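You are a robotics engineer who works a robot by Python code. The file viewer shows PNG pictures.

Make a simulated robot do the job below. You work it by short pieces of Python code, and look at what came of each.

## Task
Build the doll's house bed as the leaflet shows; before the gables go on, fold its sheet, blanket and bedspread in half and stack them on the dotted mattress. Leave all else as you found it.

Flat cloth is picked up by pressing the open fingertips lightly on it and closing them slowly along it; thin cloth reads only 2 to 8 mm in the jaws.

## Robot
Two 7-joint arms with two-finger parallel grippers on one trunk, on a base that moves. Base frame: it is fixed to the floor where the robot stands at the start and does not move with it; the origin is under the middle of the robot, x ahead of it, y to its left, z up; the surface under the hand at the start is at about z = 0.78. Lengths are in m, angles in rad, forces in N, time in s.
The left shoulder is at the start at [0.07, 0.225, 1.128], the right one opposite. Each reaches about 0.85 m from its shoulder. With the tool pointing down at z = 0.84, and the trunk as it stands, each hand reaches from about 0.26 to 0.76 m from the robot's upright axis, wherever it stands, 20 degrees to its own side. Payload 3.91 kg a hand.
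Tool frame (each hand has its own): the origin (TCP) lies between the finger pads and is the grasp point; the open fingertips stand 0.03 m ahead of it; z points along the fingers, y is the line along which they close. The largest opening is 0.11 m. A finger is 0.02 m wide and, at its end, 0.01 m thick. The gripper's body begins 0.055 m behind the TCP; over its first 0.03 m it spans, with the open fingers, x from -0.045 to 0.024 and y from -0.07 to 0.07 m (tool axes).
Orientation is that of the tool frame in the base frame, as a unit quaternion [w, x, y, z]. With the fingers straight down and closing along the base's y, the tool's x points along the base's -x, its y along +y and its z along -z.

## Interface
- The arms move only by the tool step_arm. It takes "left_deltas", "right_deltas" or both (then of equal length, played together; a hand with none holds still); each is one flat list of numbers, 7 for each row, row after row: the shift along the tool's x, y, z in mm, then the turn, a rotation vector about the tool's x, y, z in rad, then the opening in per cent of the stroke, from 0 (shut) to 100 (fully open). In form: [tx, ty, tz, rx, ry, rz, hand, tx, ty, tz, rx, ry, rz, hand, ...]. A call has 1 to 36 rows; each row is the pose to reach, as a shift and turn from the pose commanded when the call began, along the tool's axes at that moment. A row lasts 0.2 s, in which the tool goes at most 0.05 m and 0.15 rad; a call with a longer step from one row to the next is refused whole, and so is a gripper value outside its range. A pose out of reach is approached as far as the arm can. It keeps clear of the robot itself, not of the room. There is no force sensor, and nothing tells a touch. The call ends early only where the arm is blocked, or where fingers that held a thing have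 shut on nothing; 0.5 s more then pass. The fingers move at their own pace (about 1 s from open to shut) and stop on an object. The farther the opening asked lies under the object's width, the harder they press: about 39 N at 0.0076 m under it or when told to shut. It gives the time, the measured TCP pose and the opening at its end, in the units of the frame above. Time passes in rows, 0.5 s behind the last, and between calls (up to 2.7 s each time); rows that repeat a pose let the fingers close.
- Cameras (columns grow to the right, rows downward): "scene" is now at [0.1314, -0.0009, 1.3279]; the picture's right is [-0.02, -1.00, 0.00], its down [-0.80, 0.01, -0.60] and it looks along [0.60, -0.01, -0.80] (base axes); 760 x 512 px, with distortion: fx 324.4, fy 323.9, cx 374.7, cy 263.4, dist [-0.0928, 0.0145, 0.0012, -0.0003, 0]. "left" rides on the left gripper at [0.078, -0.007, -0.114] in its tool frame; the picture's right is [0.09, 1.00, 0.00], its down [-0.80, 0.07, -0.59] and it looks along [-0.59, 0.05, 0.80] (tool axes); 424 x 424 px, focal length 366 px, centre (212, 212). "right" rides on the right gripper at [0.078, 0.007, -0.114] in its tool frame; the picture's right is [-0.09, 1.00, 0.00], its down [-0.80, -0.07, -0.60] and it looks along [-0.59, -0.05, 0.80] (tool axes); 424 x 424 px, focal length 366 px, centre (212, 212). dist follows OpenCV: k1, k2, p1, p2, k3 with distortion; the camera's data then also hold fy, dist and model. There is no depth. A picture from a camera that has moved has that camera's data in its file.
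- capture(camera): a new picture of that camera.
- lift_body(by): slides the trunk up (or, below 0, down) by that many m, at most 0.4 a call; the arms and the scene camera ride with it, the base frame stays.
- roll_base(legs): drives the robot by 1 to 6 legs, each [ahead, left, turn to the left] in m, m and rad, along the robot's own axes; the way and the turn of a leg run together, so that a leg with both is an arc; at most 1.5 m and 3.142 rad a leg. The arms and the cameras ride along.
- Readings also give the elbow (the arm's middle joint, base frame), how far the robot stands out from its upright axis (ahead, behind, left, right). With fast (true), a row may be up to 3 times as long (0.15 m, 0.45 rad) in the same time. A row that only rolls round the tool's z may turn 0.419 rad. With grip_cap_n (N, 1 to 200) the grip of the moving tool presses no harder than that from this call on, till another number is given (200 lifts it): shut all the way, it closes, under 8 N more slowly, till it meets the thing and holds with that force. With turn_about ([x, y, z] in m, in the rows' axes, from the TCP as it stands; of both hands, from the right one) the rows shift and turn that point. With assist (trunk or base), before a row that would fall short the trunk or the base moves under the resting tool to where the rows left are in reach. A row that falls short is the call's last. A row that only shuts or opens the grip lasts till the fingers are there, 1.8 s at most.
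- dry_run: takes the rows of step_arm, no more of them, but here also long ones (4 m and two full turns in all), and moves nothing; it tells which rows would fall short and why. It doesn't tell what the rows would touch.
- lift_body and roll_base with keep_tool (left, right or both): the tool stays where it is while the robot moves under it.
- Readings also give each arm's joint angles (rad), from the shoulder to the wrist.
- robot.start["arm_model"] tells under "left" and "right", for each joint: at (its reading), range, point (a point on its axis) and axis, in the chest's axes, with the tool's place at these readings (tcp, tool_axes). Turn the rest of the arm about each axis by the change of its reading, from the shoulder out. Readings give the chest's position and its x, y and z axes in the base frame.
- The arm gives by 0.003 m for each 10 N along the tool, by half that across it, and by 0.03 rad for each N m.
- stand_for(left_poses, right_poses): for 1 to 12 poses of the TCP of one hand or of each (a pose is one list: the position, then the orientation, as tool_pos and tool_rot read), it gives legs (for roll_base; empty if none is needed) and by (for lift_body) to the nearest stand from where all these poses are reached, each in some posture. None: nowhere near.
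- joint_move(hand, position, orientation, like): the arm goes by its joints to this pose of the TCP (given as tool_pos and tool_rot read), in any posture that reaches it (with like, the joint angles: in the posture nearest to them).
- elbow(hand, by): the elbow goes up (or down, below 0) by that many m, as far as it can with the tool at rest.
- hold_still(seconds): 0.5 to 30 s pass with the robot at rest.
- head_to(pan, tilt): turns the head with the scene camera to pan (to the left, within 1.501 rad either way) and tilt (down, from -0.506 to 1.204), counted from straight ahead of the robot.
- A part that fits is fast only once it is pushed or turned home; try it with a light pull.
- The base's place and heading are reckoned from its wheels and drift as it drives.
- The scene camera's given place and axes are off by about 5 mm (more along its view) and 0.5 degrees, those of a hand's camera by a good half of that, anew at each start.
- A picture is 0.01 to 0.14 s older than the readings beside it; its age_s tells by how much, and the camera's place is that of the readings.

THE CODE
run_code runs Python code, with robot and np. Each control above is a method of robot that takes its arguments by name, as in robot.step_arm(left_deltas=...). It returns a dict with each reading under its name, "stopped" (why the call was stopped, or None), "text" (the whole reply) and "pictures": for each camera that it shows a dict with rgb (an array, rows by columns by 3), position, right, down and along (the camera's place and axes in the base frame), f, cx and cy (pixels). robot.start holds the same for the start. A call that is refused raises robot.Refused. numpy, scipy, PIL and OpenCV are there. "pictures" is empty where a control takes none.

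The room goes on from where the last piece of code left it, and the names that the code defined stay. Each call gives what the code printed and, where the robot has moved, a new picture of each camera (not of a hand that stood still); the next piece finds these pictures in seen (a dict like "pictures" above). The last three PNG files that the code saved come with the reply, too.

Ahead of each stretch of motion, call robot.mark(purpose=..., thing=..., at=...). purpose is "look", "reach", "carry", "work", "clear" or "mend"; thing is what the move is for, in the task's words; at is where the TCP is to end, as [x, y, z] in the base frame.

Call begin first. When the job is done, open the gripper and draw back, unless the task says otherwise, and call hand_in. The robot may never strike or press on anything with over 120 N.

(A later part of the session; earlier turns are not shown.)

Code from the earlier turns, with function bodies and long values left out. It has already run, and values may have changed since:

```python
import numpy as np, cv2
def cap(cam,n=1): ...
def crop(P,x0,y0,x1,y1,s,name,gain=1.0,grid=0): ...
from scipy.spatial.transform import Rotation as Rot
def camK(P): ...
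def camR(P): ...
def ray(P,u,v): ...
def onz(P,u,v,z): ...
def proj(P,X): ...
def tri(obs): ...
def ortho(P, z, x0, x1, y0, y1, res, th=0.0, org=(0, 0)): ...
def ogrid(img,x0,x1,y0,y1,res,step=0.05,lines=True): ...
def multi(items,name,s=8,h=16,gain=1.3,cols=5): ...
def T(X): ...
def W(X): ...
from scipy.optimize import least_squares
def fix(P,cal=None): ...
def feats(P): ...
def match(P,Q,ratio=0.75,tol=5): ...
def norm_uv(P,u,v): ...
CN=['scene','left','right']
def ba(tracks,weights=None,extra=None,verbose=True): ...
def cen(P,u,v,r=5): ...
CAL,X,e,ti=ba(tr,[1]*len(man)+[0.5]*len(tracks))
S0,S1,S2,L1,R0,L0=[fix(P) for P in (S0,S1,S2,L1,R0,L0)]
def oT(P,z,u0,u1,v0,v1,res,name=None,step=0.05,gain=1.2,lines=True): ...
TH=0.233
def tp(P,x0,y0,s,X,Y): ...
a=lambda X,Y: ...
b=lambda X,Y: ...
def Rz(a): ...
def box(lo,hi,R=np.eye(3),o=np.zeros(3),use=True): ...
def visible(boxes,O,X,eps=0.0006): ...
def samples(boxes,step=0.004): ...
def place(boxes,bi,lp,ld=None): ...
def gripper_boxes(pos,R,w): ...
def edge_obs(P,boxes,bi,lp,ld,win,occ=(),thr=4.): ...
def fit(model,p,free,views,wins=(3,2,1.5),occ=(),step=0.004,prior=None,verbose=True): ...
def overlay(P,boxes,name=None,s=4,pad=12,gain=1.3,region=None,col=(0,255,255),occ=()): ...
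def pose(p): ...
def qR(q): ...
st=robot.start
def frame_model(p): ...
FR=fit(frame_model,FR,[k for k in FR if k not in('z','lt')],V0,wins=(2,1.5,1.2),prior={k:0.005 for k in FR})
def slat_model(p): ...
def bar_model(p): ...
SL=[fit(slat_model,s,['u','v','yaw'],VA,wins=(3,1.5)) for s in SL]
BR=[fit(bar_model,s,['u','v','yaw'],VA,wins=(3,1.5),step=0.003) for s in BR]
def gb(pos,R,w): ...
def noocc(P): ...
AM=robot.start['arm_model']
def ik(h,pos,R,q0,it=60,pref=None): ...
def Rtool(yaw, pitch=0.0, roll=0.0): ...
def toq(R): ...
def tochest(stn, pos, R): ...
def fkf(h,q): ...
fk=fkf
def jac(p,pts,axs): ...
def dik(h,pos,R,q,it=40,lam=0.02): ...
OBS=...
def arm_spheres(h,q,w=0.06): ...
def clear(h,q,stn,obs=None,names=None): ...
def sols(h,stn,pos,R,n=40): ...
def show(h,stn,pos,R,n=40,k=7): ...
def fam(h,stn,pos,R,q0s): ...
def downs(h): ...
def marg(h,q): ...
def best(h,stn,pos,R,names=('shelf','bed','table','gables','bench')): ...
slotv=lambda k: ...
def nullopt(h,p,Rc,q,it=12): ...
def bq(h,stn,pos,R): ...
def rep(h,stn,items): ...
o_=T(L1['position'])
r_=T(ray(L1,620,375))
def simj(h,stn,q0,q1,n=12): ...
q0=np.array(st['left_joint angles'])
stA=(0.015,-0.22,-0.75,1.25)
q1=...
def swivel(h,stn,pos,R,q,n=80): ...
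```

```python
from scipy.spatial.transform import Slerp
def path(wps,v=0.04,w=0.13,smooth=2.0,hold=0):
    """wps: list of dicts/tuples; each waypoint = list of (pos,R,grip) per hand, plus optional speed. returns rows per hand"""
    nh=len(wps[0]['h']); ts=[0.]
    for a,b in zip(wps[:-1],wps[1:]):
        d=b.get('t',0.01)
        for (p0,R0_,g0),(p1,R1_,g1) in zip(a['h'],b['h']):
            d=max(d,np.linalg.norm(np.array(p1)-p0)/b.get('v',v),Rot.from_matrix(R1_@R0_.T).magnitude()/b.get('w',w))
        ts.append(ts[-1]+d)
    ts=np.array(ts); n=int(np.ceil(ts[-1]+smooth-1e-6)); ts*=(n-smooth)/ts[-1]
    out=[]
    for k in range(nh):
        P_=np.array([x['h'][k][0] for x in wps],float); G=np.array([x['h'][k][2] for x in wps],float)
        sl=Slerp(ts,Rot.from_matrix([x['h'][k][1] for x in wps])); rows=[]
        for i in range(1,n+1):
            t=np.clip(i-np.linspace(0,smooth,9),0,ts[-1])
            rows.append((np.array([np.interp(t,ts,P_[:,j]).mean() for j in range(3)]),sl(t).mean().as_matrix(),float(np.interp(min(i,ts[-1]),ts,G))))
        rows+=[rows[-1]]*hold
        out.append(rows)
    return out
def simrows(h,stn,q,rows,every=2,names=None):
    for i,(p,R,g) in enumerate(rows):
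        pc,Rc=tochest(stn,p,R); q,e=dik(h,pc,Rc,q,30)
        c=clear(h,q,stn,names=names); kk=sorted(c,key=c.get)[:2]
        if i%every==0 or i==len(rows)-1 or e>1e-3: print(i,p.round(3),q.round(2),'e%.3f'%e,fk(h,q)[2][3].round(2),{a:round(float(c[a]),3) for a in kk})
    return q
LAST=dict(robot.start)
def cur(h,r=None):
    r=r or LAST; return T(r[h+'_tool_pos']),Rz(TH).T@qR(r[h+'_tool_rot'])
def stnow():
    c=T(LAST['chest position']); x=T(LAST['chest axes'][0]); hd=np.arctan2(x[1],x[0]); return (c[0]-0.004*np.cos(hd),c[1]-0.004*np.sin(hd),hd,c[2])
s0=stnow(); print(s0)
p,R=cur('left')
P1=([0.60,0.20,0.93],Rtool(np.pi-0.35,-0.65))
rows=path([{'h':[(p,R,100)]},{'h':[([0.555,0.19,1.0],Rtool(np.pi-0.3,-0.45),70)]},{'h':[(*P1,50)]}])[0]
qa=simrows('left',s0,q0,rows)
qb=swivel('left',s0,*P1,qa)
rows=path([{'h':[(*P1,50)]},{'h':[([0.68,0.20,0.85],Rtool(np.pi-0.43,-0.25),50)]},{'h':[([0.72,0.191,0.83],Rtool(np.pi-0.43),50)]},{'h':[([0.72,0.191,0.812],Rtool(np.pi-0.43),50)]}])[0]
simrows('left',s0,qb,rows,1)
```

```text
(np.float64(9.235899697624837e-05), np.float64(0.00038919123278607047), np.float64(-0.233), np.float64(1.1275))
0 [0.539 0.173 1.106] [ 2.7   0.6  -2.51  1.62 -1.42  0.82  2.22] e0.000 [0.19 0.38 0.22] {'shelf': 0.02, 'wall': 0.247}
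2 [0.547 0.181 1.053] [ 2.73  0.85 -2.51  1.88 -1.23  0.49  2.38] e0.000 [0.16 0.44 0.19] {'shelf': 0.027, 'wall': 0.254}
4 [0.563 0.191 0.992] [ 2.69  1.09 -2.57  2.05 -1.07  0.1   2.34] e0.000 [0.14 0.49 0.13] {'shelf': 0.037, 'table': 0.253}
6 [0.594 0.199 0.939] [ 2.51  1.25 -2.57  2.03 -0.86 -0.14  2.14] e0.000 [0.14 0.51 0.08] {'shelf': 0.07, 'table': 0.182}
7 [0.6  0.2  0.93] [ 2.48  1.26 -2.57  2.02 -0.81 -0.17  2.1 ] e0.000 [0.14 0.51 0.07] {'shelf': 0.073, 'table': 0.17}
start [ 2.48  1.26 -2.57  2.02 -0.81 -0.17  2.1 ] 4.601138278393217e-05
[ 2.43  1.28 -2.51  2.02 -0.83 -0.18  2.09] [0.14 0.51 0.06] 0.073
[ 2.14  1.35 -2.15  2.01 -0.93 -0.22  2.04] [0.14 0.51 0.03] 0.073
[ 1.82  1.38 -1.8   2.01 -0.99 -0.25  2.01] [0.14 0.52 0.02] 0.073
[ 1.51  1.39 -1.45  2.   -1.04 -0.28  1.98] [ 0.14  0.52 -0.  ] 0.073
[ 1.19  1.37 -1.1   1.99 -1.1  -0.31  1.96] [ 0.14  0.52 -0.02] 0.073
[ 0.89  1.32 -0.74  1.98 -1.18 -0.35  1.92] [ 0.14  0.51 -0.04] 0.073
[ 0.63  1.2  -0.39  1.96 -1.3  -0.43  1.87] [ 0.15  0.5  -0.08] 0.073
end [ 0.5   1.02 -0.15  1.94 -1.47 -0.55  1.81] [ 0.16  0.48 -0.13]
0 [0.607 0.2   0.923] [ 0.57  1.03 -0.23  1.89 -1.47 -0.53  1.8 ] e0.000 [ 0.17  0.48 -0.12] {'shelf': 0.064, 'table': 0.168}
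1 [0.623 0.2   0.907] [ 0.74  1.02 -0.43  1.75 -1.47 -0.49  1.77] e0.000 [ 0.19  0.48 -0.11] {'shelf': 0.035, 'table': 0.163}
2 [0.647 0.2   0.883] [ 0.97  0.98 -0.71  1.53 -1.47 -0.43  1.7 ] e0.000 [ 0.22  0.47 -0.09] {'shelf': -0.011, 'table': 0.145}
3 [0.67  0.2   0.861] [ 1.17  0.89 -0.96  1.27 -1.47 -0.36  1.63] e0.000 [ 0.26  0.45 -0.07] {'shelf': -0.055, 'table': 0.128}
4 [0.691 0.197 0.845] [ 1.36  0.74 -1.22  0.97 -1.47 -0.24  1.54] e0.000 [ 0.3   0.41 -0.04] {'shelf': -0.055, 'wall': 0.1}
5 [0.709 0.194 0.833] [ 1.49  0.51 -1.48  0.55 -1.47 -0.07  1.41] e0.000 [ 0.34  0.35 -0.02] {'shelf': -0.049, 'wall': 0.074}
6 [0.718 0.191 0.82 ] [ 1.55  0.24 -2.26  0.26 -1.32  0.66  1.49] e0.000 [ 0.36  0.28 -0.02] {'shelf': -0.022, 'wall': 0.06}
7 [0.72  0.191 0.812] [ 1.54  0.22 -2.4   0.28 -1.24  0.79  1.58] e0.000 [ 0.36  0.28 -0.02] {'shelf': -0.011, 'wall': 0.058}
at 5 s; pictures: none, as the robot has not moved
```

```python
stA=(0.015,-0.22,-0.75,1.245)
pc,Rc,_,_=fk('left',q0); pA=Rz(stA[2])@(pc+[0.004,0,0])+[stA[0],stA[1],stA[3]]; RA=Rz(stA[2])@Rc
for P1 in (([0.60,-0.29,0.92],Rtool(np.radians(150),-0.6)),([0.62,-0.30,0.92],Rtool(np.radians(152),-0.8))):
    rows=path([{'h':[(pA,RA,100)]},{'h':[(*P1,50)]}])[0]
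    qa=simrows('left',stA,q0,rows,3)
    qb=swivel('left',stA,*P1,qa)
    rows=path([{'h':[(*P1,50)]},{'h':[([0.578,-0.288,0.86],Rtool(np.radians(150),0),50)]},{'h':[([0.578,-0.288,0.84],Rtool(np.pi/2),50)]},{'h':[([0.578,-0.288,0.812],Rtool(np.pi/2),50)]}])[0]
    simrows('left',stA,qb,rows,2)
```

```text
0 [ 0.565 -0.333  1.226] [ 2.71  0.6  -2.51  1.63 -1.43  0.83  2.22] e0.000 [0.19 0.38 0.23] {'shelf': 0.084, 'gables': 0.2}
3 [ 0.576 -0.32   1.13 ] [ 2.68  0.87 -2.53  1.94 -1.22  0.41  2.51] e0.000 [0.17 0.45 0.17] {'shelf': 0.064, 'gables': 0.129}
6 [ 0.588 -0.305  1.025] [ 2.48  1.12 -2.57  2.11 -1.07 -0.11  2.56] e0.000 [0.16 0.49 0.1 ] {'shelf': 0.045, 'gables': 0.101}
9 [ 0.599 -0.291  0.93 ] [ 2.15  1.28 -2.57  2.11 -0.74 -0.54  2.4 ] e0.000 [0.16 0.51 0.04] {'shelf': 0.044, 'bed': 0.118}
10 [ 0.6  -0.29  0.92] [ 2.1   1.29 -2.57  2.1  -0.68 -0.57  2.37] e0.000 [0.16 0.51 0.03] {'shelf': 0.044, 'bed': 0.106}
start [ 2.1   1.29 -2.57  2.1  -0.68 -0.57  2.37] 1.8325975820951226e-05
[ 2.06  1.31 -2.51  2.1  -0.7  -0.58  2.36] [0.15 0.51 0.03] 0.044
[ 1.75  1.38 -2.16  2.1  -0.76 -0.61  2.3 ] [0.14 0.52 0.  ] 0.042
[ 1.43  1.41 -1.81  2.09 -0.8  -0.63  2.26] [ 0.13  0.52 -0.01] 0.041
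[ 1.11  1.42 -1.46  2.09 -0.83 -0.65  2.23] [ 0.13  0.52 -0.03] 0.04
[ 0.78  1.4  -1.11  2.09 -0.86 -0.67  2.2 ] [ 0.12  0.52 -0.04] 0.039
[ 0.47  1.37 -0.75  2.08 -0.91 -0.69  2.15] [ 0.11  0.52 -0.06] 0.037
[ 0.18  1.27 -0.4   2.08 -0.97 -0.74  2.08] [ 0.1   0.51 -0.09] 0.035
[-0.02  1.06 -0.09  2.06 -1.1  -0.84  1.94] [ 0.08  0.49 -0.15] 0.032
[-0.06  0.75  0.13  2.04 -1.25 -0.99  1.75] [ 0.07  0.43 -0.22] 0.03
[-0.04  0.44  0.31  2.03 -1.36 -1.16  1.51] [ 0.08  0.36 -0.27] 0.032
[-0.    0.16  0.47  2.03 -1.33 -1.31  1.2 ] [ 0.08  0.28 -0.29] 0.046
[-0.01  0.01  0.52  2.06 -1.08 -1.37  0.84] [ 0.08  0.24 -0.3 ] 0.067
end [-0.02 -0.01  0.52  2.07 -1.03 -1.38  0.78] [ 0.08  0.23 -0.3 ]
0 [ 0.599 -0.29   0.917] [ 0.02 -0.06  0.55  2.05 -1.07 -1.43  0.76] e0.000 [ 0.09  0.22 -0.3 ] {'shelf': 0.065, 'bed': 0.068}
2 [ 0.591 -0.289  0.895] [ 0.19 -0.21  0.67  1.93 -1.12 -1.71  0.62] e0.000 [ 0.14  0.17 -0.29] {'shelf': 0.055, 'bed': 0.063}
4 [ 0.582 -0.288  0.871] [ 0.29 -0.23  0.7   1.78 -1.05 -1.94  0.56] e0.000 [ 0.17  0.17 -0.28] {'shelf': 0.055, 'bed': 0.072}
6 [ 0.578 -0.288  0.857] [ 0.32 -0.21  0.7   1.69 -1.01 -2.01  0.41] e0.000 [ 0.17  0.17 -0.28] {'shelf': 0.058, 'bed': 0.074}
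8 [ 0.578 -0.288  0.852] [ 0.33 -0.22  0.72  1.67 -1.07 -2.01  0.2 ] e0.000 [ 0.18  0.17 -0.27] {'shelf': 0.06, 'bed': 0.075}
10 [ 0.578 -0.288  0.848] [ 0.34 -0.22  0.74  1.65 -1.13 -2.01 -0.01] e0.000 [ 0.18  0.17 -0.27] {'shelf': 0.062, 'bed': 0.069}
12 [ 0.578 -0.288  0.843] [ 0.35 -0.22  0.76  1.63 -1.18 -2.01 -0.22] e0.000 [ 0.18  0.17 -0.27] {'shelf': 0.065, 'bed': 0.065}
14 [ 0.578 -0.288  0.821] [ 0.33 -0.18  0.75  1.56 -1.25 -1.95 -0.28] e0.000 [ 0.18  0.18 -0.28] {'bed': 0.048, 'shelf': 0.077}
15 [ 0.578 -0.288  0.812] [ 0.32 -0.16  0.72  1.53 -1.26 -1.91 -0.25] e0.000 [ 0.17  0.19 -0.28] {'bed': 0.041, 'shelf': 0.082}
0 [ 0.566 -0.333  1.226] [ 2.71  0.6  -2.51  1.63 -1.43  0.82  2.23] e0.000 [0.18 0.38 0.23] {'shelf': 0.084, 'gables': 0.2}
3 [ 0.583 -0.323  1.13 ] [ 2.69  0.89 -2.54  1.97 -1.2   0.34  2.53] e0.000 [0.17 0.45 0.17] {'shelf': 0.064, 'gables': 0.129}
6 [ 0.601 -0.312  1.025] [ 2.46  1.17 -2.57  2.14 -1.01 -0.28  2.56] e0.000 [0.16 0.5  0.09] {'shelf': 0.045, 'gables': 0.098}
9 [ 0.618 -0.301  0.93 ] [ 2.04  1.32 -2.57  2.11 -0.46 -0.74  2.24] e0.000 [0.15 0.51 0.03] {'shelf': 0.049, 'bed': 0.091}
10 [ 0.62 -0.3   0.92] [ 1.99  1.32 -2.57  2.1  -0.37 -0.77  2.19] e0.000 [0.15 0.51 0.02] {'shelf': 0.051, 'bed': 0.078}
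start [ 1.99  1.32 -2.57  2.1  -0.37 -0.77  2.19] 5.964537508412604e-05
[ 1.94  1.34 -2.51  2.1  -0.38 -0.78  2.17] [0.15 0.51 0.02] 0.051
[ 1.63  1.4  -2.16  2.1  -0.4  -0.79  2.09] [ 0.13  0.52 -0.01] 0.051
[ 1.31  1.43 -1.81  2.1  -0.42 -0.8   2.05] [ 0.12  0.52 -0.02] 0.051
[ 0.98  1.44 -1.46  2.09 -0.43 -0.81  2.01] [ 0.12  0.52 -0.03] 0.051
[ 0.65  1.43 -1.12  2.09 -0.45 -0.82  1.97] [ 0.11  0.52 -0.04] 0.051
[ 0.32  1.39 -0.77  2.09 -0.46 -0.83  1.91] [ 0.1   0.52 -0.06] 0.052
[ 0.02  1.31 -0.42  2.09 -0.49 -0.85  1.82] [ 0.09  0.51 -0.08] 0.053
[-0.19  1.11 -0.12  2.09 -0.52 -0.9   1.61] [ 0.06  0.49 -0.14] 0.057
[-0.26  0.81  0.07  2.09 -0.54 -0.97  1.31] [ 0.03  0.44 -0.2 ] 0.069
[-0.26  0.52  0.18  2.09 -0.49 -1.04  0.96] [ 0.02  0.38 -0.25] 0.082
[-0.24  0.25  0.26  2.1  -0.37 -1.09  0.59] [ 0.02  0.3  -0.29] 0.082
[-0.2   0.02  0.32  2.1  -0.2  -1.12  0.21] [ 0.03  0.24 -0.3 ] 0.082
end [-0.18 -0.05  0.33  2.1  -0.14 -1.12  0.08] [ 0.03  0.22 -0.3 ]
0 [ 0.618 -0.299  0.917] [-0.16 -0.05  0.33  2.1  -0.15 -1.16  0.08] e0.000 [ 0.04  0.22 -0.3 ] {'shelf': 0.079, 'bed': 0.08}
2 [ 0.606 -0.296  0.901] [-0.07 -0.05  0.35  2.05 -0.18 -1.42  0.08] e0.000 [ 0.06  0.22 -0.3 ] {'shelf': 0.065, 'bed': 0.08}
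4 [ 0.593 -0.292  0.881] [ 0.03 -0.04  0.35  1.94 -0.19 -1.68  0.06] e0.000 [ 0.09  0.22 -0.3 ] {'shelf': 0.056, 'bed': 0.066}
6 [ 0.581 -0.289  0.863] [ 0.12 -0.02  0.35  1.81 -0.19 -1.87  0.04] e0.000 [ 0.12  0.22 -0.3 ] {'shelf': 0.061, 'bed': 0.062}
8 [ 0.578 -0.288  0.856] [ 0.14 -0.04  0.37  1.77 -0.27 -1.9  -0.12] e0.000 [ 0.13  0.22 -0.29] {'bed': 0.061, 'shelf': 0.066}
10 [ 0.578 -0.288  0.851] [ 0.15 -0.06  0.41  1.75 -0.36 -1.89 -0.32] e0.000 [ 0.13  0.22 -0.29] {'bed': 0.06, 'shelf': 0.069}
12 [ 0.578 -0.288  0.846] [ 0.16 -0.08  0.45  1.74 -0.46 -1.89 -0.51] e0.000 [ 0.13  0.21 -0.29] {'bed': 0.059, 'shelf': 0.072}
14 [ 0.578 -0.288  0.835] [ 0.17 -0.09  0.47  1.71 -0.56 -1.86 -0.69] e0.000 [ 0.13  0.21 -0.29] {'bed': 0.059, 'shelf': 0.078}
16 [ 0.578 -0.288  0.812] [ 0.15 -0.06  0.46  1.65 -0.58 -1.8  -0.71] e0.000 [ 0.13  0.21 -0.29] {'bed': 0.041, 'table': 0.085}
at 5 s; pictures: none, as the robot has not moved
```

```python
def upd(r,show=True):
    global LAST
    for k,v in r.items():
        if k not in ('pictures',): LAST[k]=v
    if r.get('stopped'): print('STOPPED:',r['stopped'])
    if show:
        for h in ('left','right'):
            p,R=cur(h); print(h,p,'z',R[:,2].round(3),'x',R[:,0].round(3),'w',LAST[h+'_grip_width'],'q',LAST[h+'_joint angles'])
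        print('stn',np.round(stnow(),4),'t',LAST['clock'])
    return r
robot.mark(purpose="reach", thing="slats (take up the stand at the bed)", at=[0.4835,0.2912,1.232])
r=upd(robot.lift_body(by=0.118))
r=upd(robot.head_to(pan=-1.3,tilt=0.9),False)
def shot(cam,n=4):
    P=cap(cam,n); P['cam']=cam
    P['occ']=sum([gripper_boxes(LAST[h+'_tool_pos'],qR(LAST[h+'_tool_rot']),LAST[h+'_grip_width']) for h in ('left','right')],[])
    P['tool']={h:(np.array(LAST[h+'_tool_pos']),qR(LAST[h+'_tool_rot']),LAST[h+'_grip_width']) for h in ('left','right')}
    return fix(P)
S3=shot('scene'); R1=shot('right'); L2=shot('left')
oT(S3,0.0,-0.8,0.5,-1.5,0.3,0.0015,'a.png',0.1,gain=1.2)
```

```text
left [0.5385 0.1714 1.2317] z [-0.002  0.    -1.   ] x [-0.973  0.231  0.002] w 0.11 q [2.714, 0.562, -2.524, 1.585, -1.461, 0.876, 2.178]
right [ 0.362  -0.2575  1.2252] z [-0.002 -0.001 -1.   ] x [-0.973  0.231  0.002] w 0.11 q [2.787, 0.536, -2.272, 1.937, -1.304, 0.932, 2.724]
stn [ 0.0008  0.0002 -0.233   1.2454] t 6.7
at 8 s; pictures: scene, right, left, a.png
```

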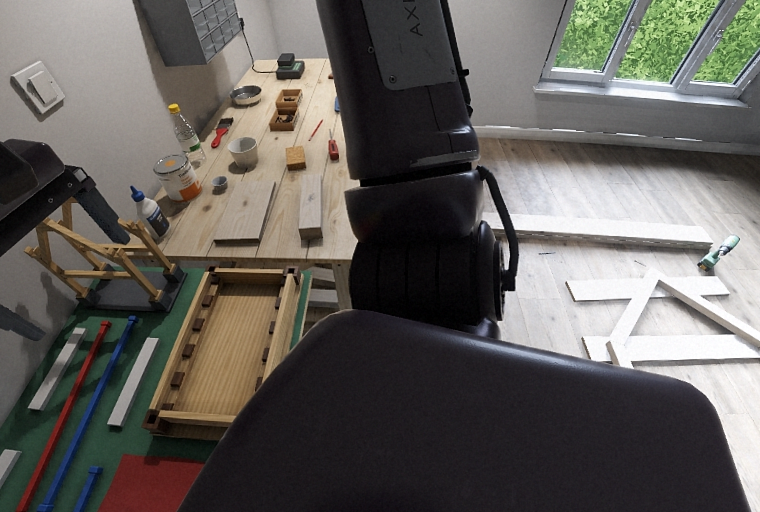

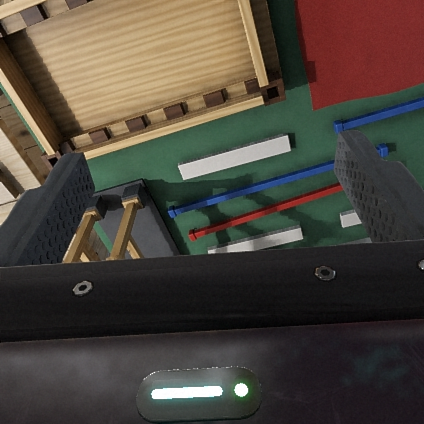

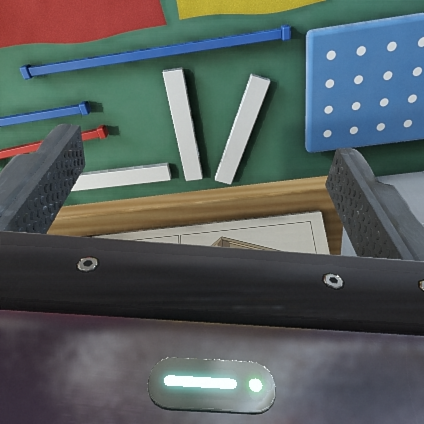

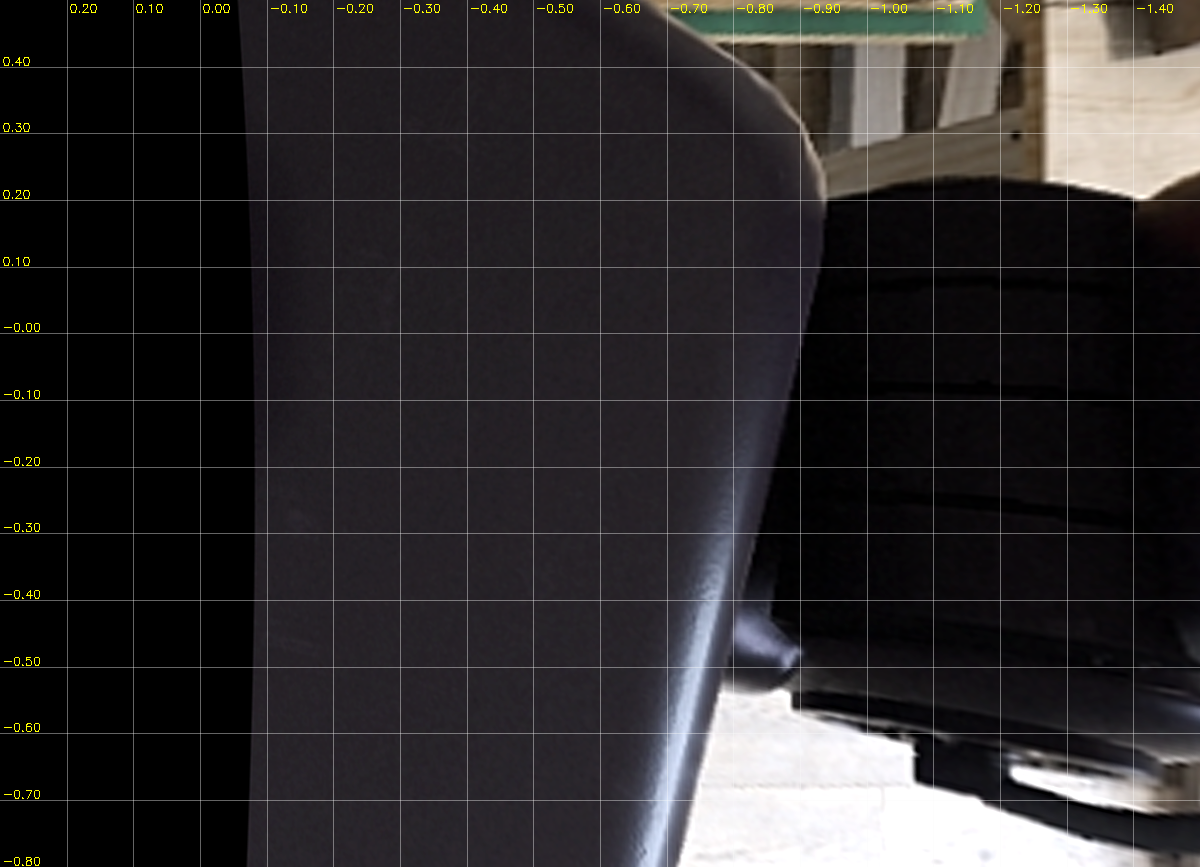

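```python
for uv in ((584,338),(584,360),(566,282),(500,232),(500,330)): print(uv,T(onz(S3,*uv,0.0)))
crop(S3,10,180,200,330,7,'a.png',1.5,10)
crop(R1,50,165,200,275,8,'b.png',1.5,10)
crop(L2,0,0,424,270,3.4,'c.png',1.1,20)
```

```text
(584, 338) [-0.9673 -0.7914  0.    ]
(584, 360) [-0.926  -0.6759  0.    ]
(566, 282) [-0.9871 -1.1349  0.    ]
(500, 232) [-0.6864 -1.5121  0.    ]
(500, 330) [-0.5425 -0.8325  0.    ]
at 8 s; pictures: a.png, b.png, c.png
```

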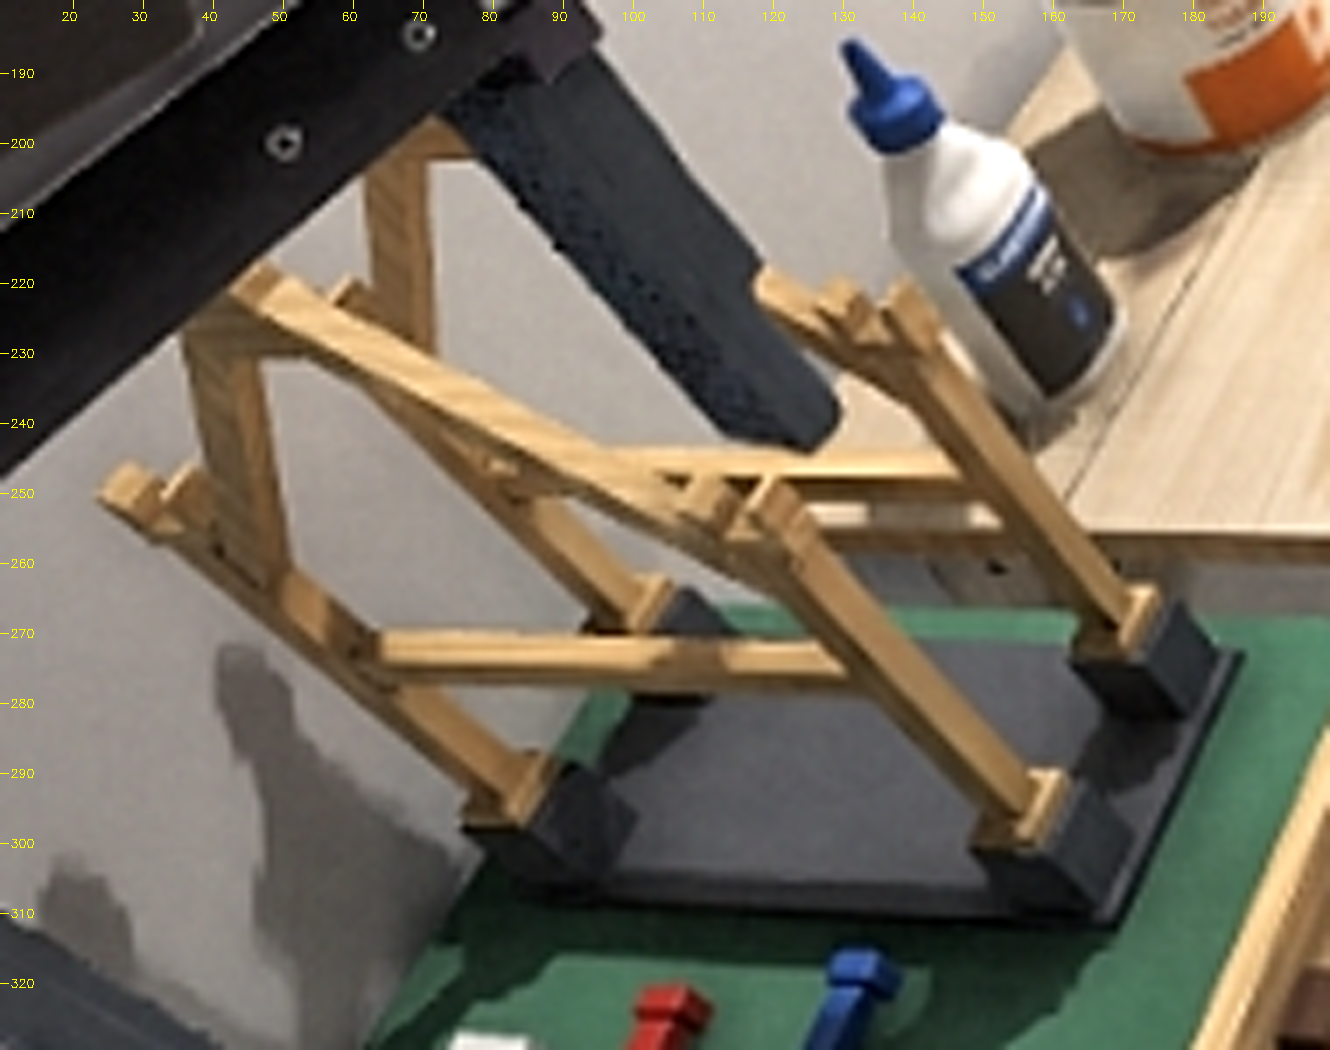

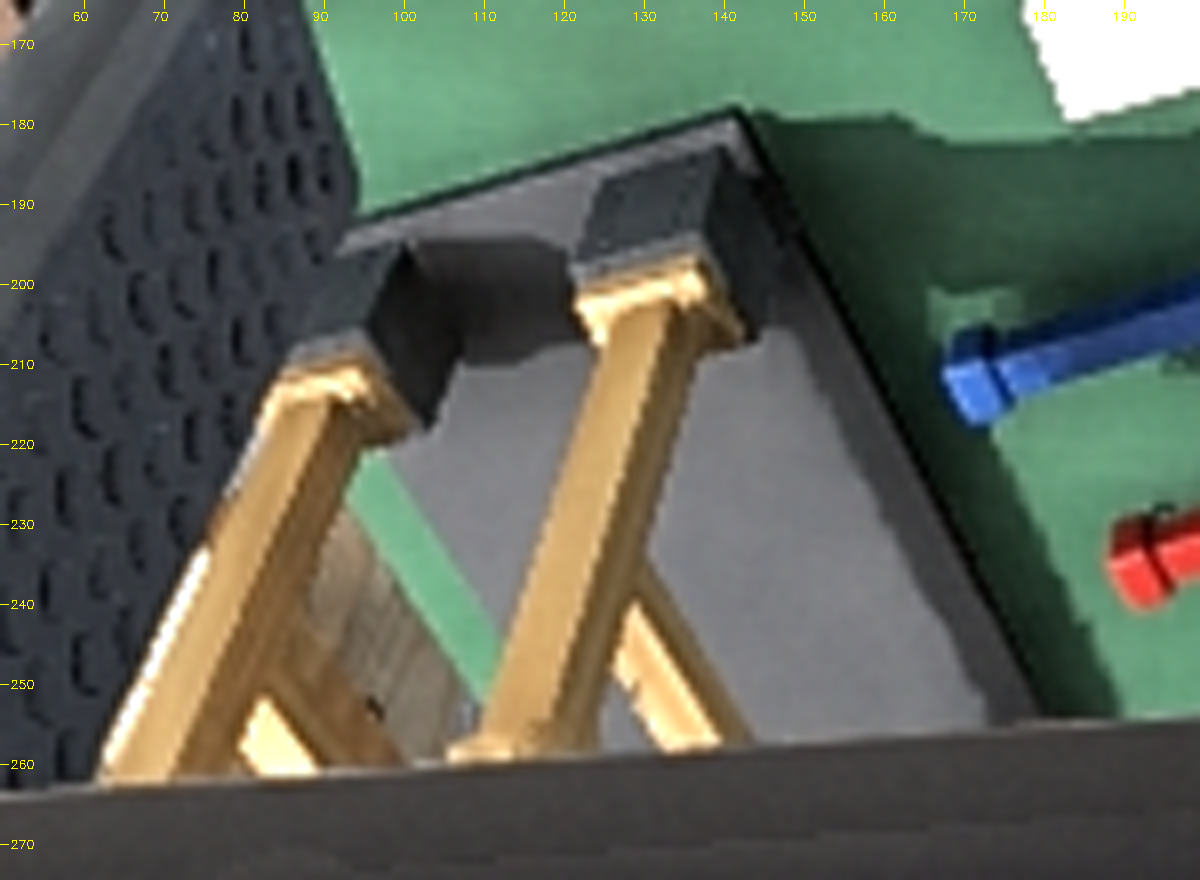

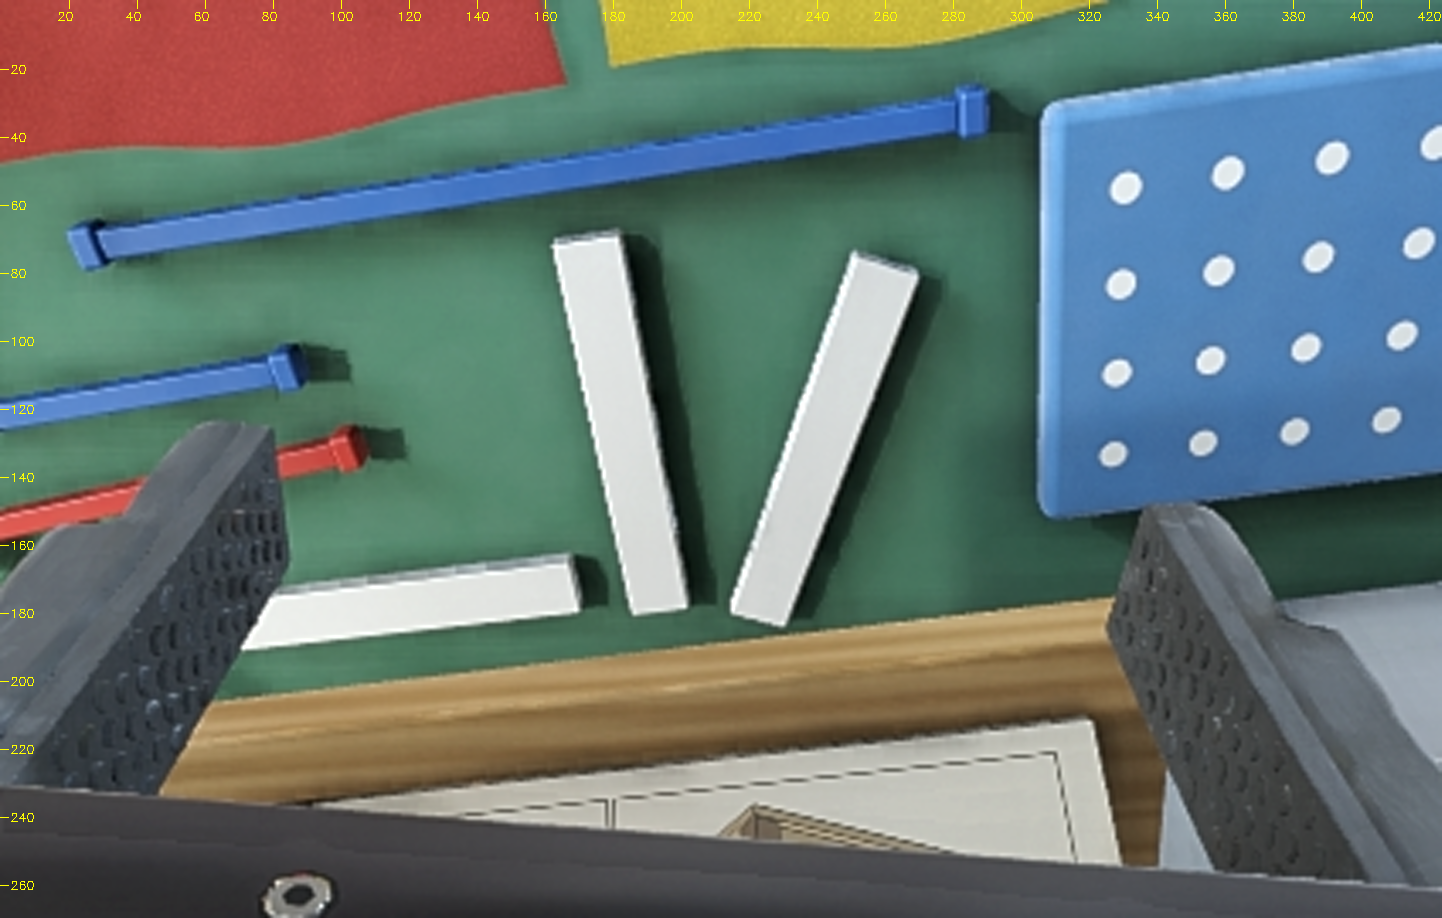

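```python
a=lambda X,Y: tp(S3,10,180,7,X,Y); b=lambda X,Y: tp(R1,50,165,8,X,Y); l=lambda X,Y: tp(L1,420,340,4,X,Y); s2=lambda X,Y: tp(S2,320,180,4.5,X,Y)
def onv(P,u,v,vv):
    r=T(ray(P,u,v)); o=T(P['position']); return o+r*(vv-o[1])/r[1]
for k,o in {'plateNL':[a(1118,930),b(738,105),s2(465,392)],'sock1 top NL':[a(1022,866),b(705,250),s2(472,333)],'sock2 top NL':[a(1125,668),b(362,345),s2(582,282)],
  'far prong':[a(120,478),l(660,222)],'inner prong':[a(180,478),l(683,241)]}.items():
    X,e=tri(o); print(k,T(X),np.abs(e).max())
for nm,o in {'near prong out':a(770,492),'near prong in':a(705,490),'far prong out':a(120,478),'far prong in':a(180,478),'apex near prong':a(255,280),'cross far':a(380,650),'cross near':a(850,660),'inner apex':a(262,355),'collar':a(1030,800),'L1 apex far':l(807,143),'L1 apex near':l(838,168),'raft/post far':a(280,590)}.items():
    print(nm,onv(*o,-0.478))
```

```text
plateNL [ 0.5651 -0.4513  0.7878] 0.6
sock1 top NL [ 0.5771 -0.4566  0.8239] 2.1
sock2 top NL [ 0.5771 -0.5377  0.8239] 1.7
far prong [ 0.808  -0.4794  0.9866] 0.1
inner prong [ 0.7868 -0.4799  0.9867] 0.1
near prong out [ 0.5812 -0.478   0.9859]
near prong in [ 0.6023 -0.478   0.9863]
far prong out [ 0.8054 -0.478   0.9884]
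far prong in [ 0.7831 -0.478   0.9888]
apex near prong [ 0.6832 -0.478   1.0711]
cross far [ 0.7833 -0.478   0.9025]
cross near [ 0.6069 -0.478   0.9041]
inner apex [ 0.7063 -0.478   1.0422]
collar [ 0.5887 -0.478   0.8249]
L1 apex far [ 0.7055 -0.478   1.089 ]
L1 apex near [ 0.6839 -0.478   1.0873]
raft/post far [ 0.795 -0.478  0.934]
at 8 s; pictures: none, as the robot has not moved
```

```python
def gable_model(p):
    R,o=pose(p); R=R@Rot.from_rotvec([p.get('rx',0),p.get('ry',0),0]).as_matrix(); B=[]; A=p['A']; t=p['t']
    def fork(a,z):
        for s in (-1,1): B.append(box([a+s*p['fi'],-p['ft'],z],[a+s*p['fo'],p['ft'],z+p['fh']],R,o))
    for s in (-1,1):
        B.append(box([s*A-p['c'],-p['c'],0],[s*A+p['c'],p['c'],p['ch']],R,o))
        B.append(box([s*A-t,-t,p['ch']],[s*A+t,t,p['hp']],R,o))
        if p.get('peg',0)>0: B.append(box([s*A-p['pw'],-p['pw'],-p['peg']],[s*A+p['pw'],p['pw'],0],R,o))
        fork(s*A,p['hp'])
        p0=np.array([s*A,0,p['r0']]); p1=np.array([0,0,p['r1']]); d=p1-p0; L=np.linalg.norm(d); d/=L
        Rr=np.stack([d,[0,1,0],np.cross(d,[0,1,0])],1)
        B.append(box([0,-p['rt'],-p['rw']],[L,p['rt'],p['rw']],R@Rr,o+R@p0))
    B.append(box([-A+t,-p['xt'],p['hx']-p['xw']],[A-t,p['xt'],p['hx']+p['xw']],R,o))
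    B.append(box([-t,-t,p['r1']-0.005],[t,t,p['ha']],R,o,False))
    fork(0,p['ha'])
    return B
G1=dict(u=0.694,v=-0.478,z=0.82,yaw=0,A=0.1004,t=0.007,c=0.012,ch=0.006,hp=0.152,fi=0.0065,fo=0.014,ft=0.007,fh=0.016,r0=0.125,r1=0.235,rt=0.006,rw=0.007,hx=0.078,xt=0.005,xw=0.006,ha=0.25,pw=0.0065,peg=0)
VG=[S0,S2,S3,R0,R1,L1]
G2=dict(G1,v=-0.552)
overlay(S3,gable_model(G1)+gable_model(G2),'a.png',7); overlay(L1,gable_model(G1)+gable_model(G2),'b.png',7);overlay(R1,gable_model(G1)+gable_model(G2),'c.png',7)
```

```text
at 8 s; pictures: a.png, b.png, c.png
```

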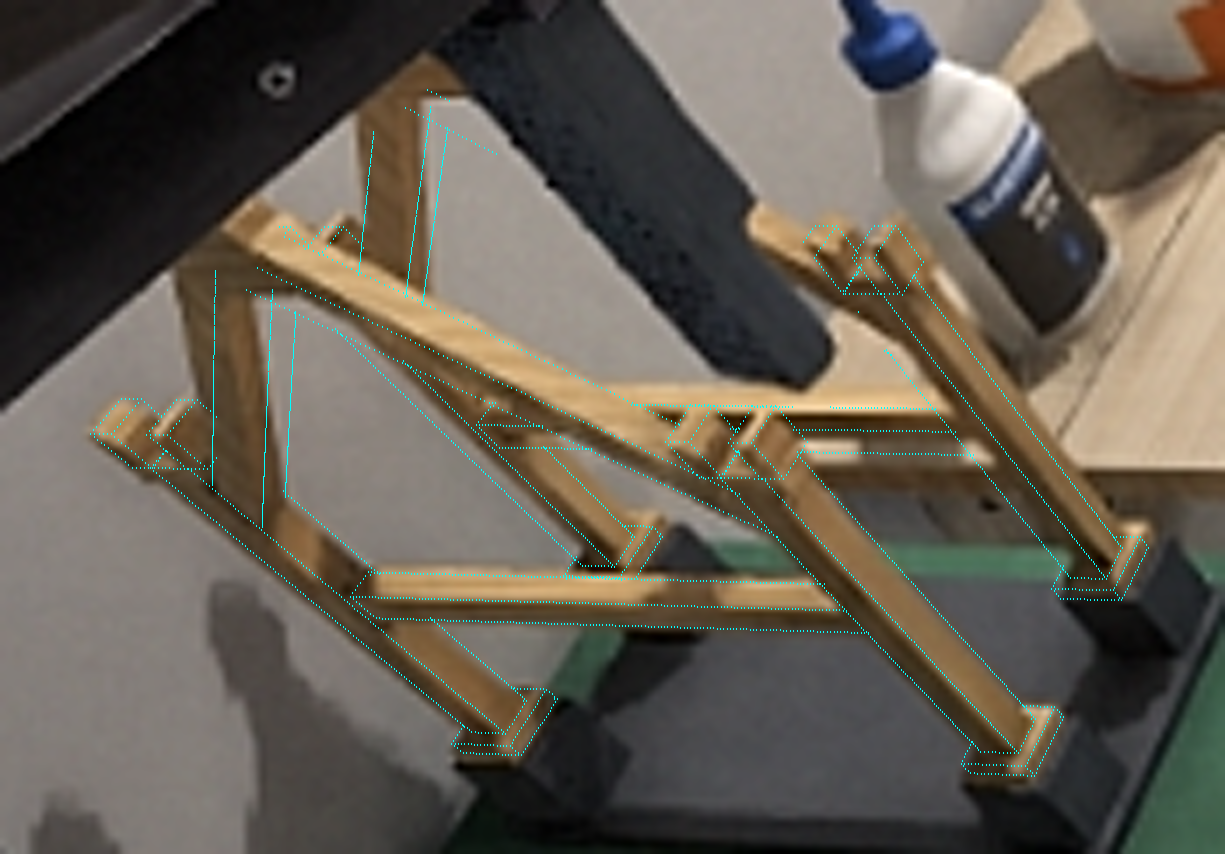

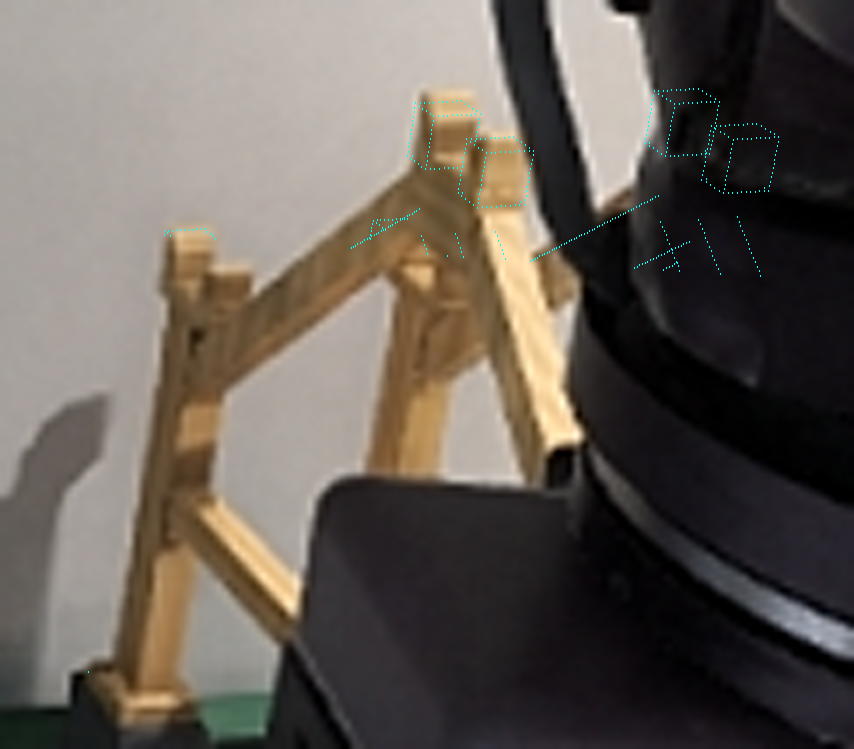

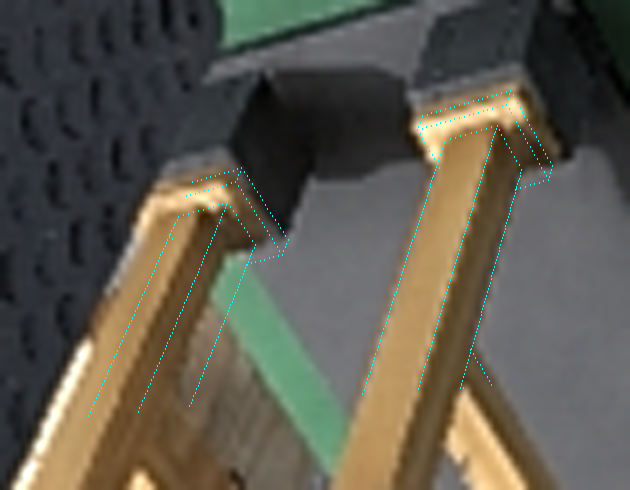

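```python
def gripper_boxes(pos,R,w):
    pos=np.array(pos); out=[box([-0.046,-0.059,-0.104],[0.026,0.059,-0.053],R,pos,False),box([-0.036,-0.036,-0.24],[0.036,0.036,-0.1],R,pos,False)]
    for s in (-1,1):
        out.append(box([-0.012,s*(w/2-0.0015),-0.07],[0.012,s*(w/2+0.013),0.032],R,pos,False))
        out.append(box([-0.012,s*(w/2-0.0015),-0.07],[0.012,s*(w/2+0.018),0.004],R,pos,False))
    return out
occ0=gripper_boxes(st['right_tool_pos'],qR(st['right_tool_rot']),0.11)+gripper_boxes(st['left_tool_pos'],qR(st['left_tool_rot']),0.11)
for P in (S0,S1,S2,L1,R0,L0): P['occ']=occ0
for P in (S3,R1,L2): P['occ']=sum([gripper_boxes(*P['tool'][h]) for h in P['tool']],[])
shelfbox=box([0.608,-0.2,1.10],[0.84,0.28,1.123],Rz(TH),np.zeros(3),False)
L2['occ']=L2['occ']+[shelfbox]
CAL0={k:v.copy() for k,v in CAL.items()}
def gfit(objs,views,wins=(2,1.5),calfree=True,verbose=True,shared=None,extra=None):
    """objs: name->(model,p,free,[view idx]); shared: dict name->value copied into every obj that has key 'z' via 'dz'"""
    global CAL
    names=list(objs); ps={n:dict(objs[n][1]) for n in names}
    sig={'scene':np.array([.0007,.0007,.0004,.0006,.0006,.0015]),'left':np.array([.005]*3+[.0025,.0025,.004]),'right':np.array([.005]*3+[.0025,.0025,.004])}
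    mu={'scene':CAL0['scene'],'left':np.zeros(6),'right':np.zeros(6)}
    cal={k:v.copy() for k,v in CAL.items()}; dz=0.
    for win in wins:
        vs=[fix(P,cal) for P in views]; data=[]
        for n in names:
            model,_,free,vi=objs[n]; q=dict(ps[n]); q['z']+=dz; boxes=model(q); bi,lp,ld=samples(boxes,0.005)
            data.append((bi,lp,[(j,)+edge_obs(vs[j],boxes,bi,lp,ld,win) for j in vi]))
        def unpack(x):
            c={k:x[6*i:6*i+6] for i,k in enumerate(CN)}; k=19; out={}
            for n in names:
                free=objs[n][2]; q=dict(ps[n]); q.update(zip(free,x[k:k+len(free)])); k+=len(free); out[n]=q
            return c,x[18],out,x[k:].reshape(-1,6)
        def f(x):
            c,dz_,qs,pv=unpack(x); r=[]; vs=[]
            for P,d in zip(views,pv):
                Q=fix({k:P[k] for k in ('cam','raw','f','cx','cy','fy','dist') if k in P},{P['cam']:c[P['cam']]+d}); vs.append(Q)
            for n,(bi,lp,obs) in zip(names,data):
                q=dict(qs[n]); q['z']+=dz_; X=place(objs[n][0](q),bi,lp)
                for j,i,uv,nn in obs:
                    if len(i):
                        e=((proj(vs[j],X[i])-uv)*nn).sum(1)/0.3
                        r.append(np.sign(e)*np.sqrt(np.log1p(e*e))*min(1,np.sqrt(25/len(i))))
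            for k in CN: r.append((c[k]-mu[k])/sig[k])
            r.append([dz_/0.003]); r.append((pv/np.array([.0005]*3+[.0003]*3)).ravel())
            return np.concatenate(r)
        x0=np.concatenate([cal[k] for k in CN]+[[dz]]+[[ps[n][k] for k in objs[n][2]] for n in names]+[np.zeros(6*len(views))])
        s=least_squares(f,x0,x_scale=0.001,max_nfev=12)
        cal,dz,ps,pv=unpack(s.x)
    sd=np.sqrt(np.diag(np.linalg.pinv(s.jac.T@s.jac)))
    if verbose:
        for i,k in enumerate(CN): print(k,(cal[k]*1000).round(1),'+-',(sd[6*i:6*i+6]*1000).round(1))
        print('dz',round(dz,4),sd[18].round(4)); print('perview max',np.abs(pv*1000).max(1).round(1))
        for n in names: print(n,{k:round(float(ps[n][k]),4) for k in objs[n][2]})
    return cal,dz,ps
VIEWS=[S0,S1,S2,S3,L1,R0,R1,L0,L2]; al=list(range(9))
objs={'frame':(frame_model,FR,['u','v','yaw','ri','ro','rz','lz','sz','ei','eo','ka','kb','kz','pitch'],[0,1,2,3,5,6])}
for i in range(5): objs['s%d'%i]=(slat_model,SL[i],['u','v','yaw'],al)
for i in range(3): objs['b%d'%i]=(bar_model,BR[i],['u','v','yaw'],al)
import time; t0=time.time()
cal,dz,ps=gfit(objs,VIEWS,wins=(2.5,1.5)); print(time.time()-t0)
```

```text
scene [-1.1 -0.9 -9.1 -0.9 -0.2 -0.3] +- [0.4 0.4 0.3 0.3 0.4 0.5]
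left [ 1.5  3.6  7.5  2.   3.1 -2.1] +- [1.8 2.  1.  1.2 1.  0.7]
right [-0.  -6.1  0.3  0.5  1.  -1.1] +- [1.2 1.3 0.7 0.8 0.8 0.7]
dz -0.0001 0.0007
perview max [0.1 0.3 0.1 0.2 0.2 0.1 0.1 0.1 0.1]
frame {'u': 0.3738, 'v': -0.3776, 'yaw': -0.0006, 'ri': 0.0962, 'ro': 0.1081, 'rz': 0.06, 'lz': 0.0324, 'sz': 0.0411, 'ei': 0.1594, 'eo': 0.1713, 'ka': 0.1002, 'kb': 0.1753, 'kz': 0.0502, 'pitch': 0.0619}
s0 {'u': 0.7196, 'v': 0.1911, 'yaw': -0.429}
s1 {'u': 0.6988, 'v': 0.1015, 'yaw': -0.0005}
s2 {'u': 0.7726, 'v': -0.0346, 'yaw': 1.5619}
s3 {'u': 0.7759, 'v': -0.3016, 'yaw': 1.5706}
s4 {'u': 0.5769, 'v': -0.2876, 'yaw': 1.5549}
b0 {'u': 0.5759, 'v': 0.0771, 'yaw': 1.5701}
b1 {'u': 0.6447, 'v': -0.2375, 'yaw': 1.5913}
b2 {'u': 0.6988, 'v': -0.2221, 'yaw': 1.6509}
11.947206497192383
at 8 s; pictures: none, as the robot has not moved
```

```python
CAL=cal; FR=ps['frame']; SL=[ps['s%d'%i] for i in range(5)]; BR=[ps['b%d'%i] for i in range(3)]
S0,S1,S2,S3,L1,R0,R1,L0,L2=VIEWS=[fix(P) for P in VIEWS]
DR=np.zeros(3)   # odometry -> fixed frame: x,y,yaw
def D(X): return np.array(X,float)@Rz(DR[2]).T+[DR[0],DR[1],0]
def Dinv(X): return (np.array(X,float)-[DR[0],DR[1],0])@Rz(DR[2])
def cur(h,r=None):
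    r=r or LAST; return T(D(r[h+'_tool_pos'])),Rz(DR[2]-TH)@qR(r[h+'_tool_rot'])
def stnow():
    c=T(D(LAST['chest position'])); x=Rz(DR[2]-TH)@np.array(LAST['chest axes'][0]); hd=np.arctan2(x[1],x[0]); return (c[0]-0.004*np.cos(hd),c[1]-0.004*np.sin(hd),hd,c[2])
def odo(pT): return [round(float(x),4) for x in Dinv(W(pT))]
def redo(P):
    o=P['odo']; Q=dict(P); R=Rz(DR[2])
    Q['raw']={'position':D(o['position']),'right':R@o['right'],'down':R@o['down'],'along':R@o['along']}
    Q['tool']={h:(D(p),R@Rr,w) for h,(p,Rr,w) in P['tool_odo'].items()}
    Q['occ']=sum([gripper_boxes(*Q['tool'][h]) for h in Q['tool']],[])
    return fix(Q)
def shot(cam,n=4):
    P=cap(cam,n); P['cam']=cam; P['odo']={k:np.array(P[k]) for k in ('position','right','down','along')}
    P['tool_odo']={h:(np.array(LAST[h+'_tool_pos']),qR(LAST[h+'_tool_rot']),LAST[h+'_grip_width']) for h in ('left','right')}
    P['q']={h:LAST[h+'_joint angles'] for h in ('left','right')}
    return redo(P)
def leg_to(u,v,hd,s=None):
    s=s or stnow(); d=(Rz(-s[2])@np.array([u-s[0],v-s[1],0]))[:2]; th=hd-s[2]
    if abs(th)<1e-4: return [float(d[0]),float(d[1]),0.]
    V=np.array([[np.sin(th),-(1-np.cos(th))],[1-np.cos(th),np.sin(th)]])/th
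    a=np.linalg.solve(V,d); return [float(a[0]),float(a[1]),float(th)]
lg=leg_to(0.012,-0.22,-0.75); print(lg)
robot.mark(purpose="reach", thing="slats (take up the stand at the bed)", at=odo([0.565,-0.335,1.23]))
r=upd(robot.roll_base(legs=[lg])); print(r['text'])
r=upd(robot.head_to(pan=0.55,tilt=0.95),False)
A1=shot('scene'); A1l=shot('left'); A1r=shot('right')
```

```text
[0.11540478272254592, -0.19090227419663017, -0.517]
left [ 0.5626 -0.3426  1.2322] z [-0.002  0.001 -1.   ] x [-0.723  0.691  0.002] w 0.11 q [2.716, 0.56, -2.524, 1.587, -1.463, 0.878, 2.176]
right [ 0.1941 -0.6234  1.2254] z [-0.003 -0.001 -1.   ] x [-0.723  0.691  0.001] w 0.11 q [2.787, 0.534, -2.271, 1.937, -1.306, 0.932, 2.724]
stn [ 0.0125 -0.2186 -0.7633  1.2454] t 10.9
clock: 10.9
left_tool_pos: [0.6265, -0.2034, 1.2322]
left_tool_rot: [-0.001, 0.262, 0.965, 0.0]
left_grip_width: 0.11
left_joint angles: [2.716, 0.56, -2.524, 1.587, -1.463, 0.878, 2.176]
left_elbow: [0.418, 0.017, 1.476]
right_tool_pos: [0.3328, -0.5617, 1.2254]
right_tool_rot: [-0.001, 0.262, 0.965, -0.001]
right_grip_width: 0.11
right_joint angles: [2.787, 0.534, -2.271, 1.937, -1.306, 0.932, 2.724]
right_elbow: [0.028, -0.612, 1.491]
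trunk travel left (down, up): [-0.741, 0.199]
robot x, y, heading: [0.0606, -0.2096, -0.533]
stands out: [0.54, 0.26, 0.46, 0.44]
chest position: [0.0661, -0.2118, 1.2454]
chest axes: [[0.8626, -0.5058, -0.0038], [0.5058, 0.8626, 0.0003], [0.0032, -0.0022, 1.0]]
head pan, tilt: [-1.302, 0.901]
at 13 s; pictures: scene, right, left
```

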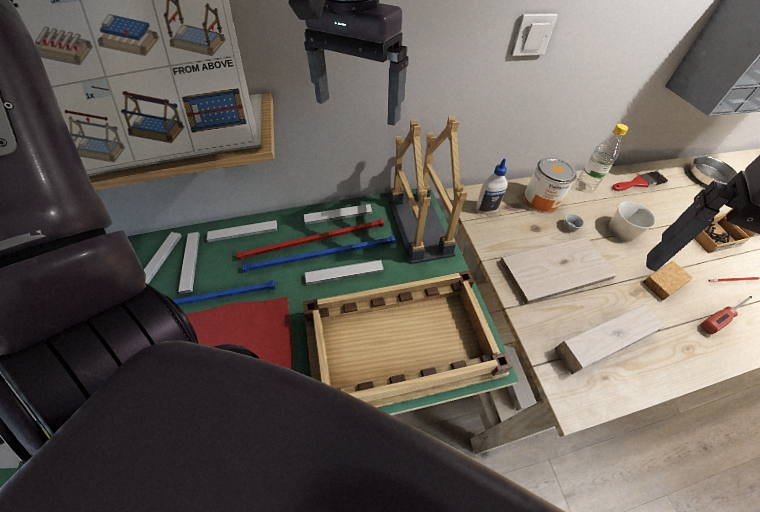

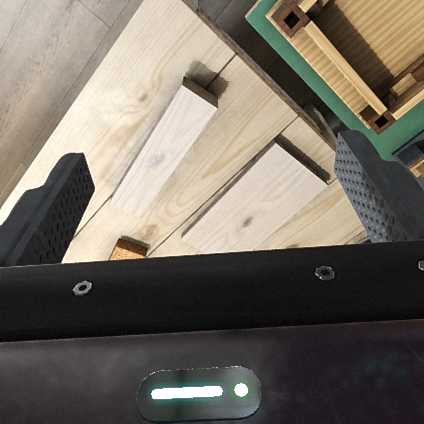

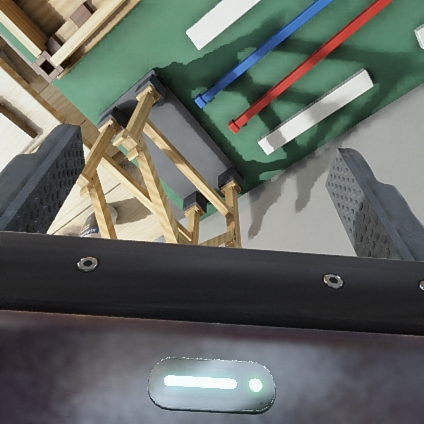

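```python
def relocate(views,boxes,wins=(8,5,3,2,1.5),occ=(),free=('dx','dy','dth')):
    global DR
    c0=np.mean([b[0] for b in boxes],0)*[1,1,0]
    def m(p):
        R=Rz(p['dth']); t=np.array([p['dx'],p['dy'],p['dz']])
        return [(R@(c-c0)+c0+t,h,R@Rb,use) for c,h,Rb,use in boxes]
    p=fit(m,dict(dx=0,dy=0,dth=0,dz=0),list(free),views,wins=wins,occ=occ,step=0.006)
    # objects appear at M(X); correct by inverse
    Ri=Rz(-p['dth']); t=np.array([p['dx'],p['dy'],0])
    d=Ri@(np.array([DR[0],DR[1],0])-c0-t)+c0
    DR=np.array([d[0],d[1],DR[2]-p['dth']]); print('DR',DR)
    return [redo(P) for P in views]
def static(sl=range(5),br=range(3)):
    return frame_model(FR)+sum([slat_model(SL[i]) for i in sl],[])+sum([bar_model(BR[i]) for i in br],[])
A1,A1l,A1r=relocate([A1,A1l,A1r],static())
print(stnow())
overlay(A1,static()+gable_model(G1)+gable_model(G2),'a.png',5); overlay(A1l,static()+gable_model(G1)+gable_model(G2),'b.png',4)
crop(A1,380,105,490,275,7,'c.png',1.4,10)
```

```text
{'dx': -0.0006, 'dy': -0.0034, 'dth': -0.0085} n [1435, 417, 251] med 0.33
DR [-0.0009 -0.0011  0.0085]
(np.float64(0.013619777842356568), np.float64(-0.21837279679744276), np.float64(-0.7545861540795998), np.float64(1.2454))
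at 13 s; pictures: a.png, b.png, c.png
```

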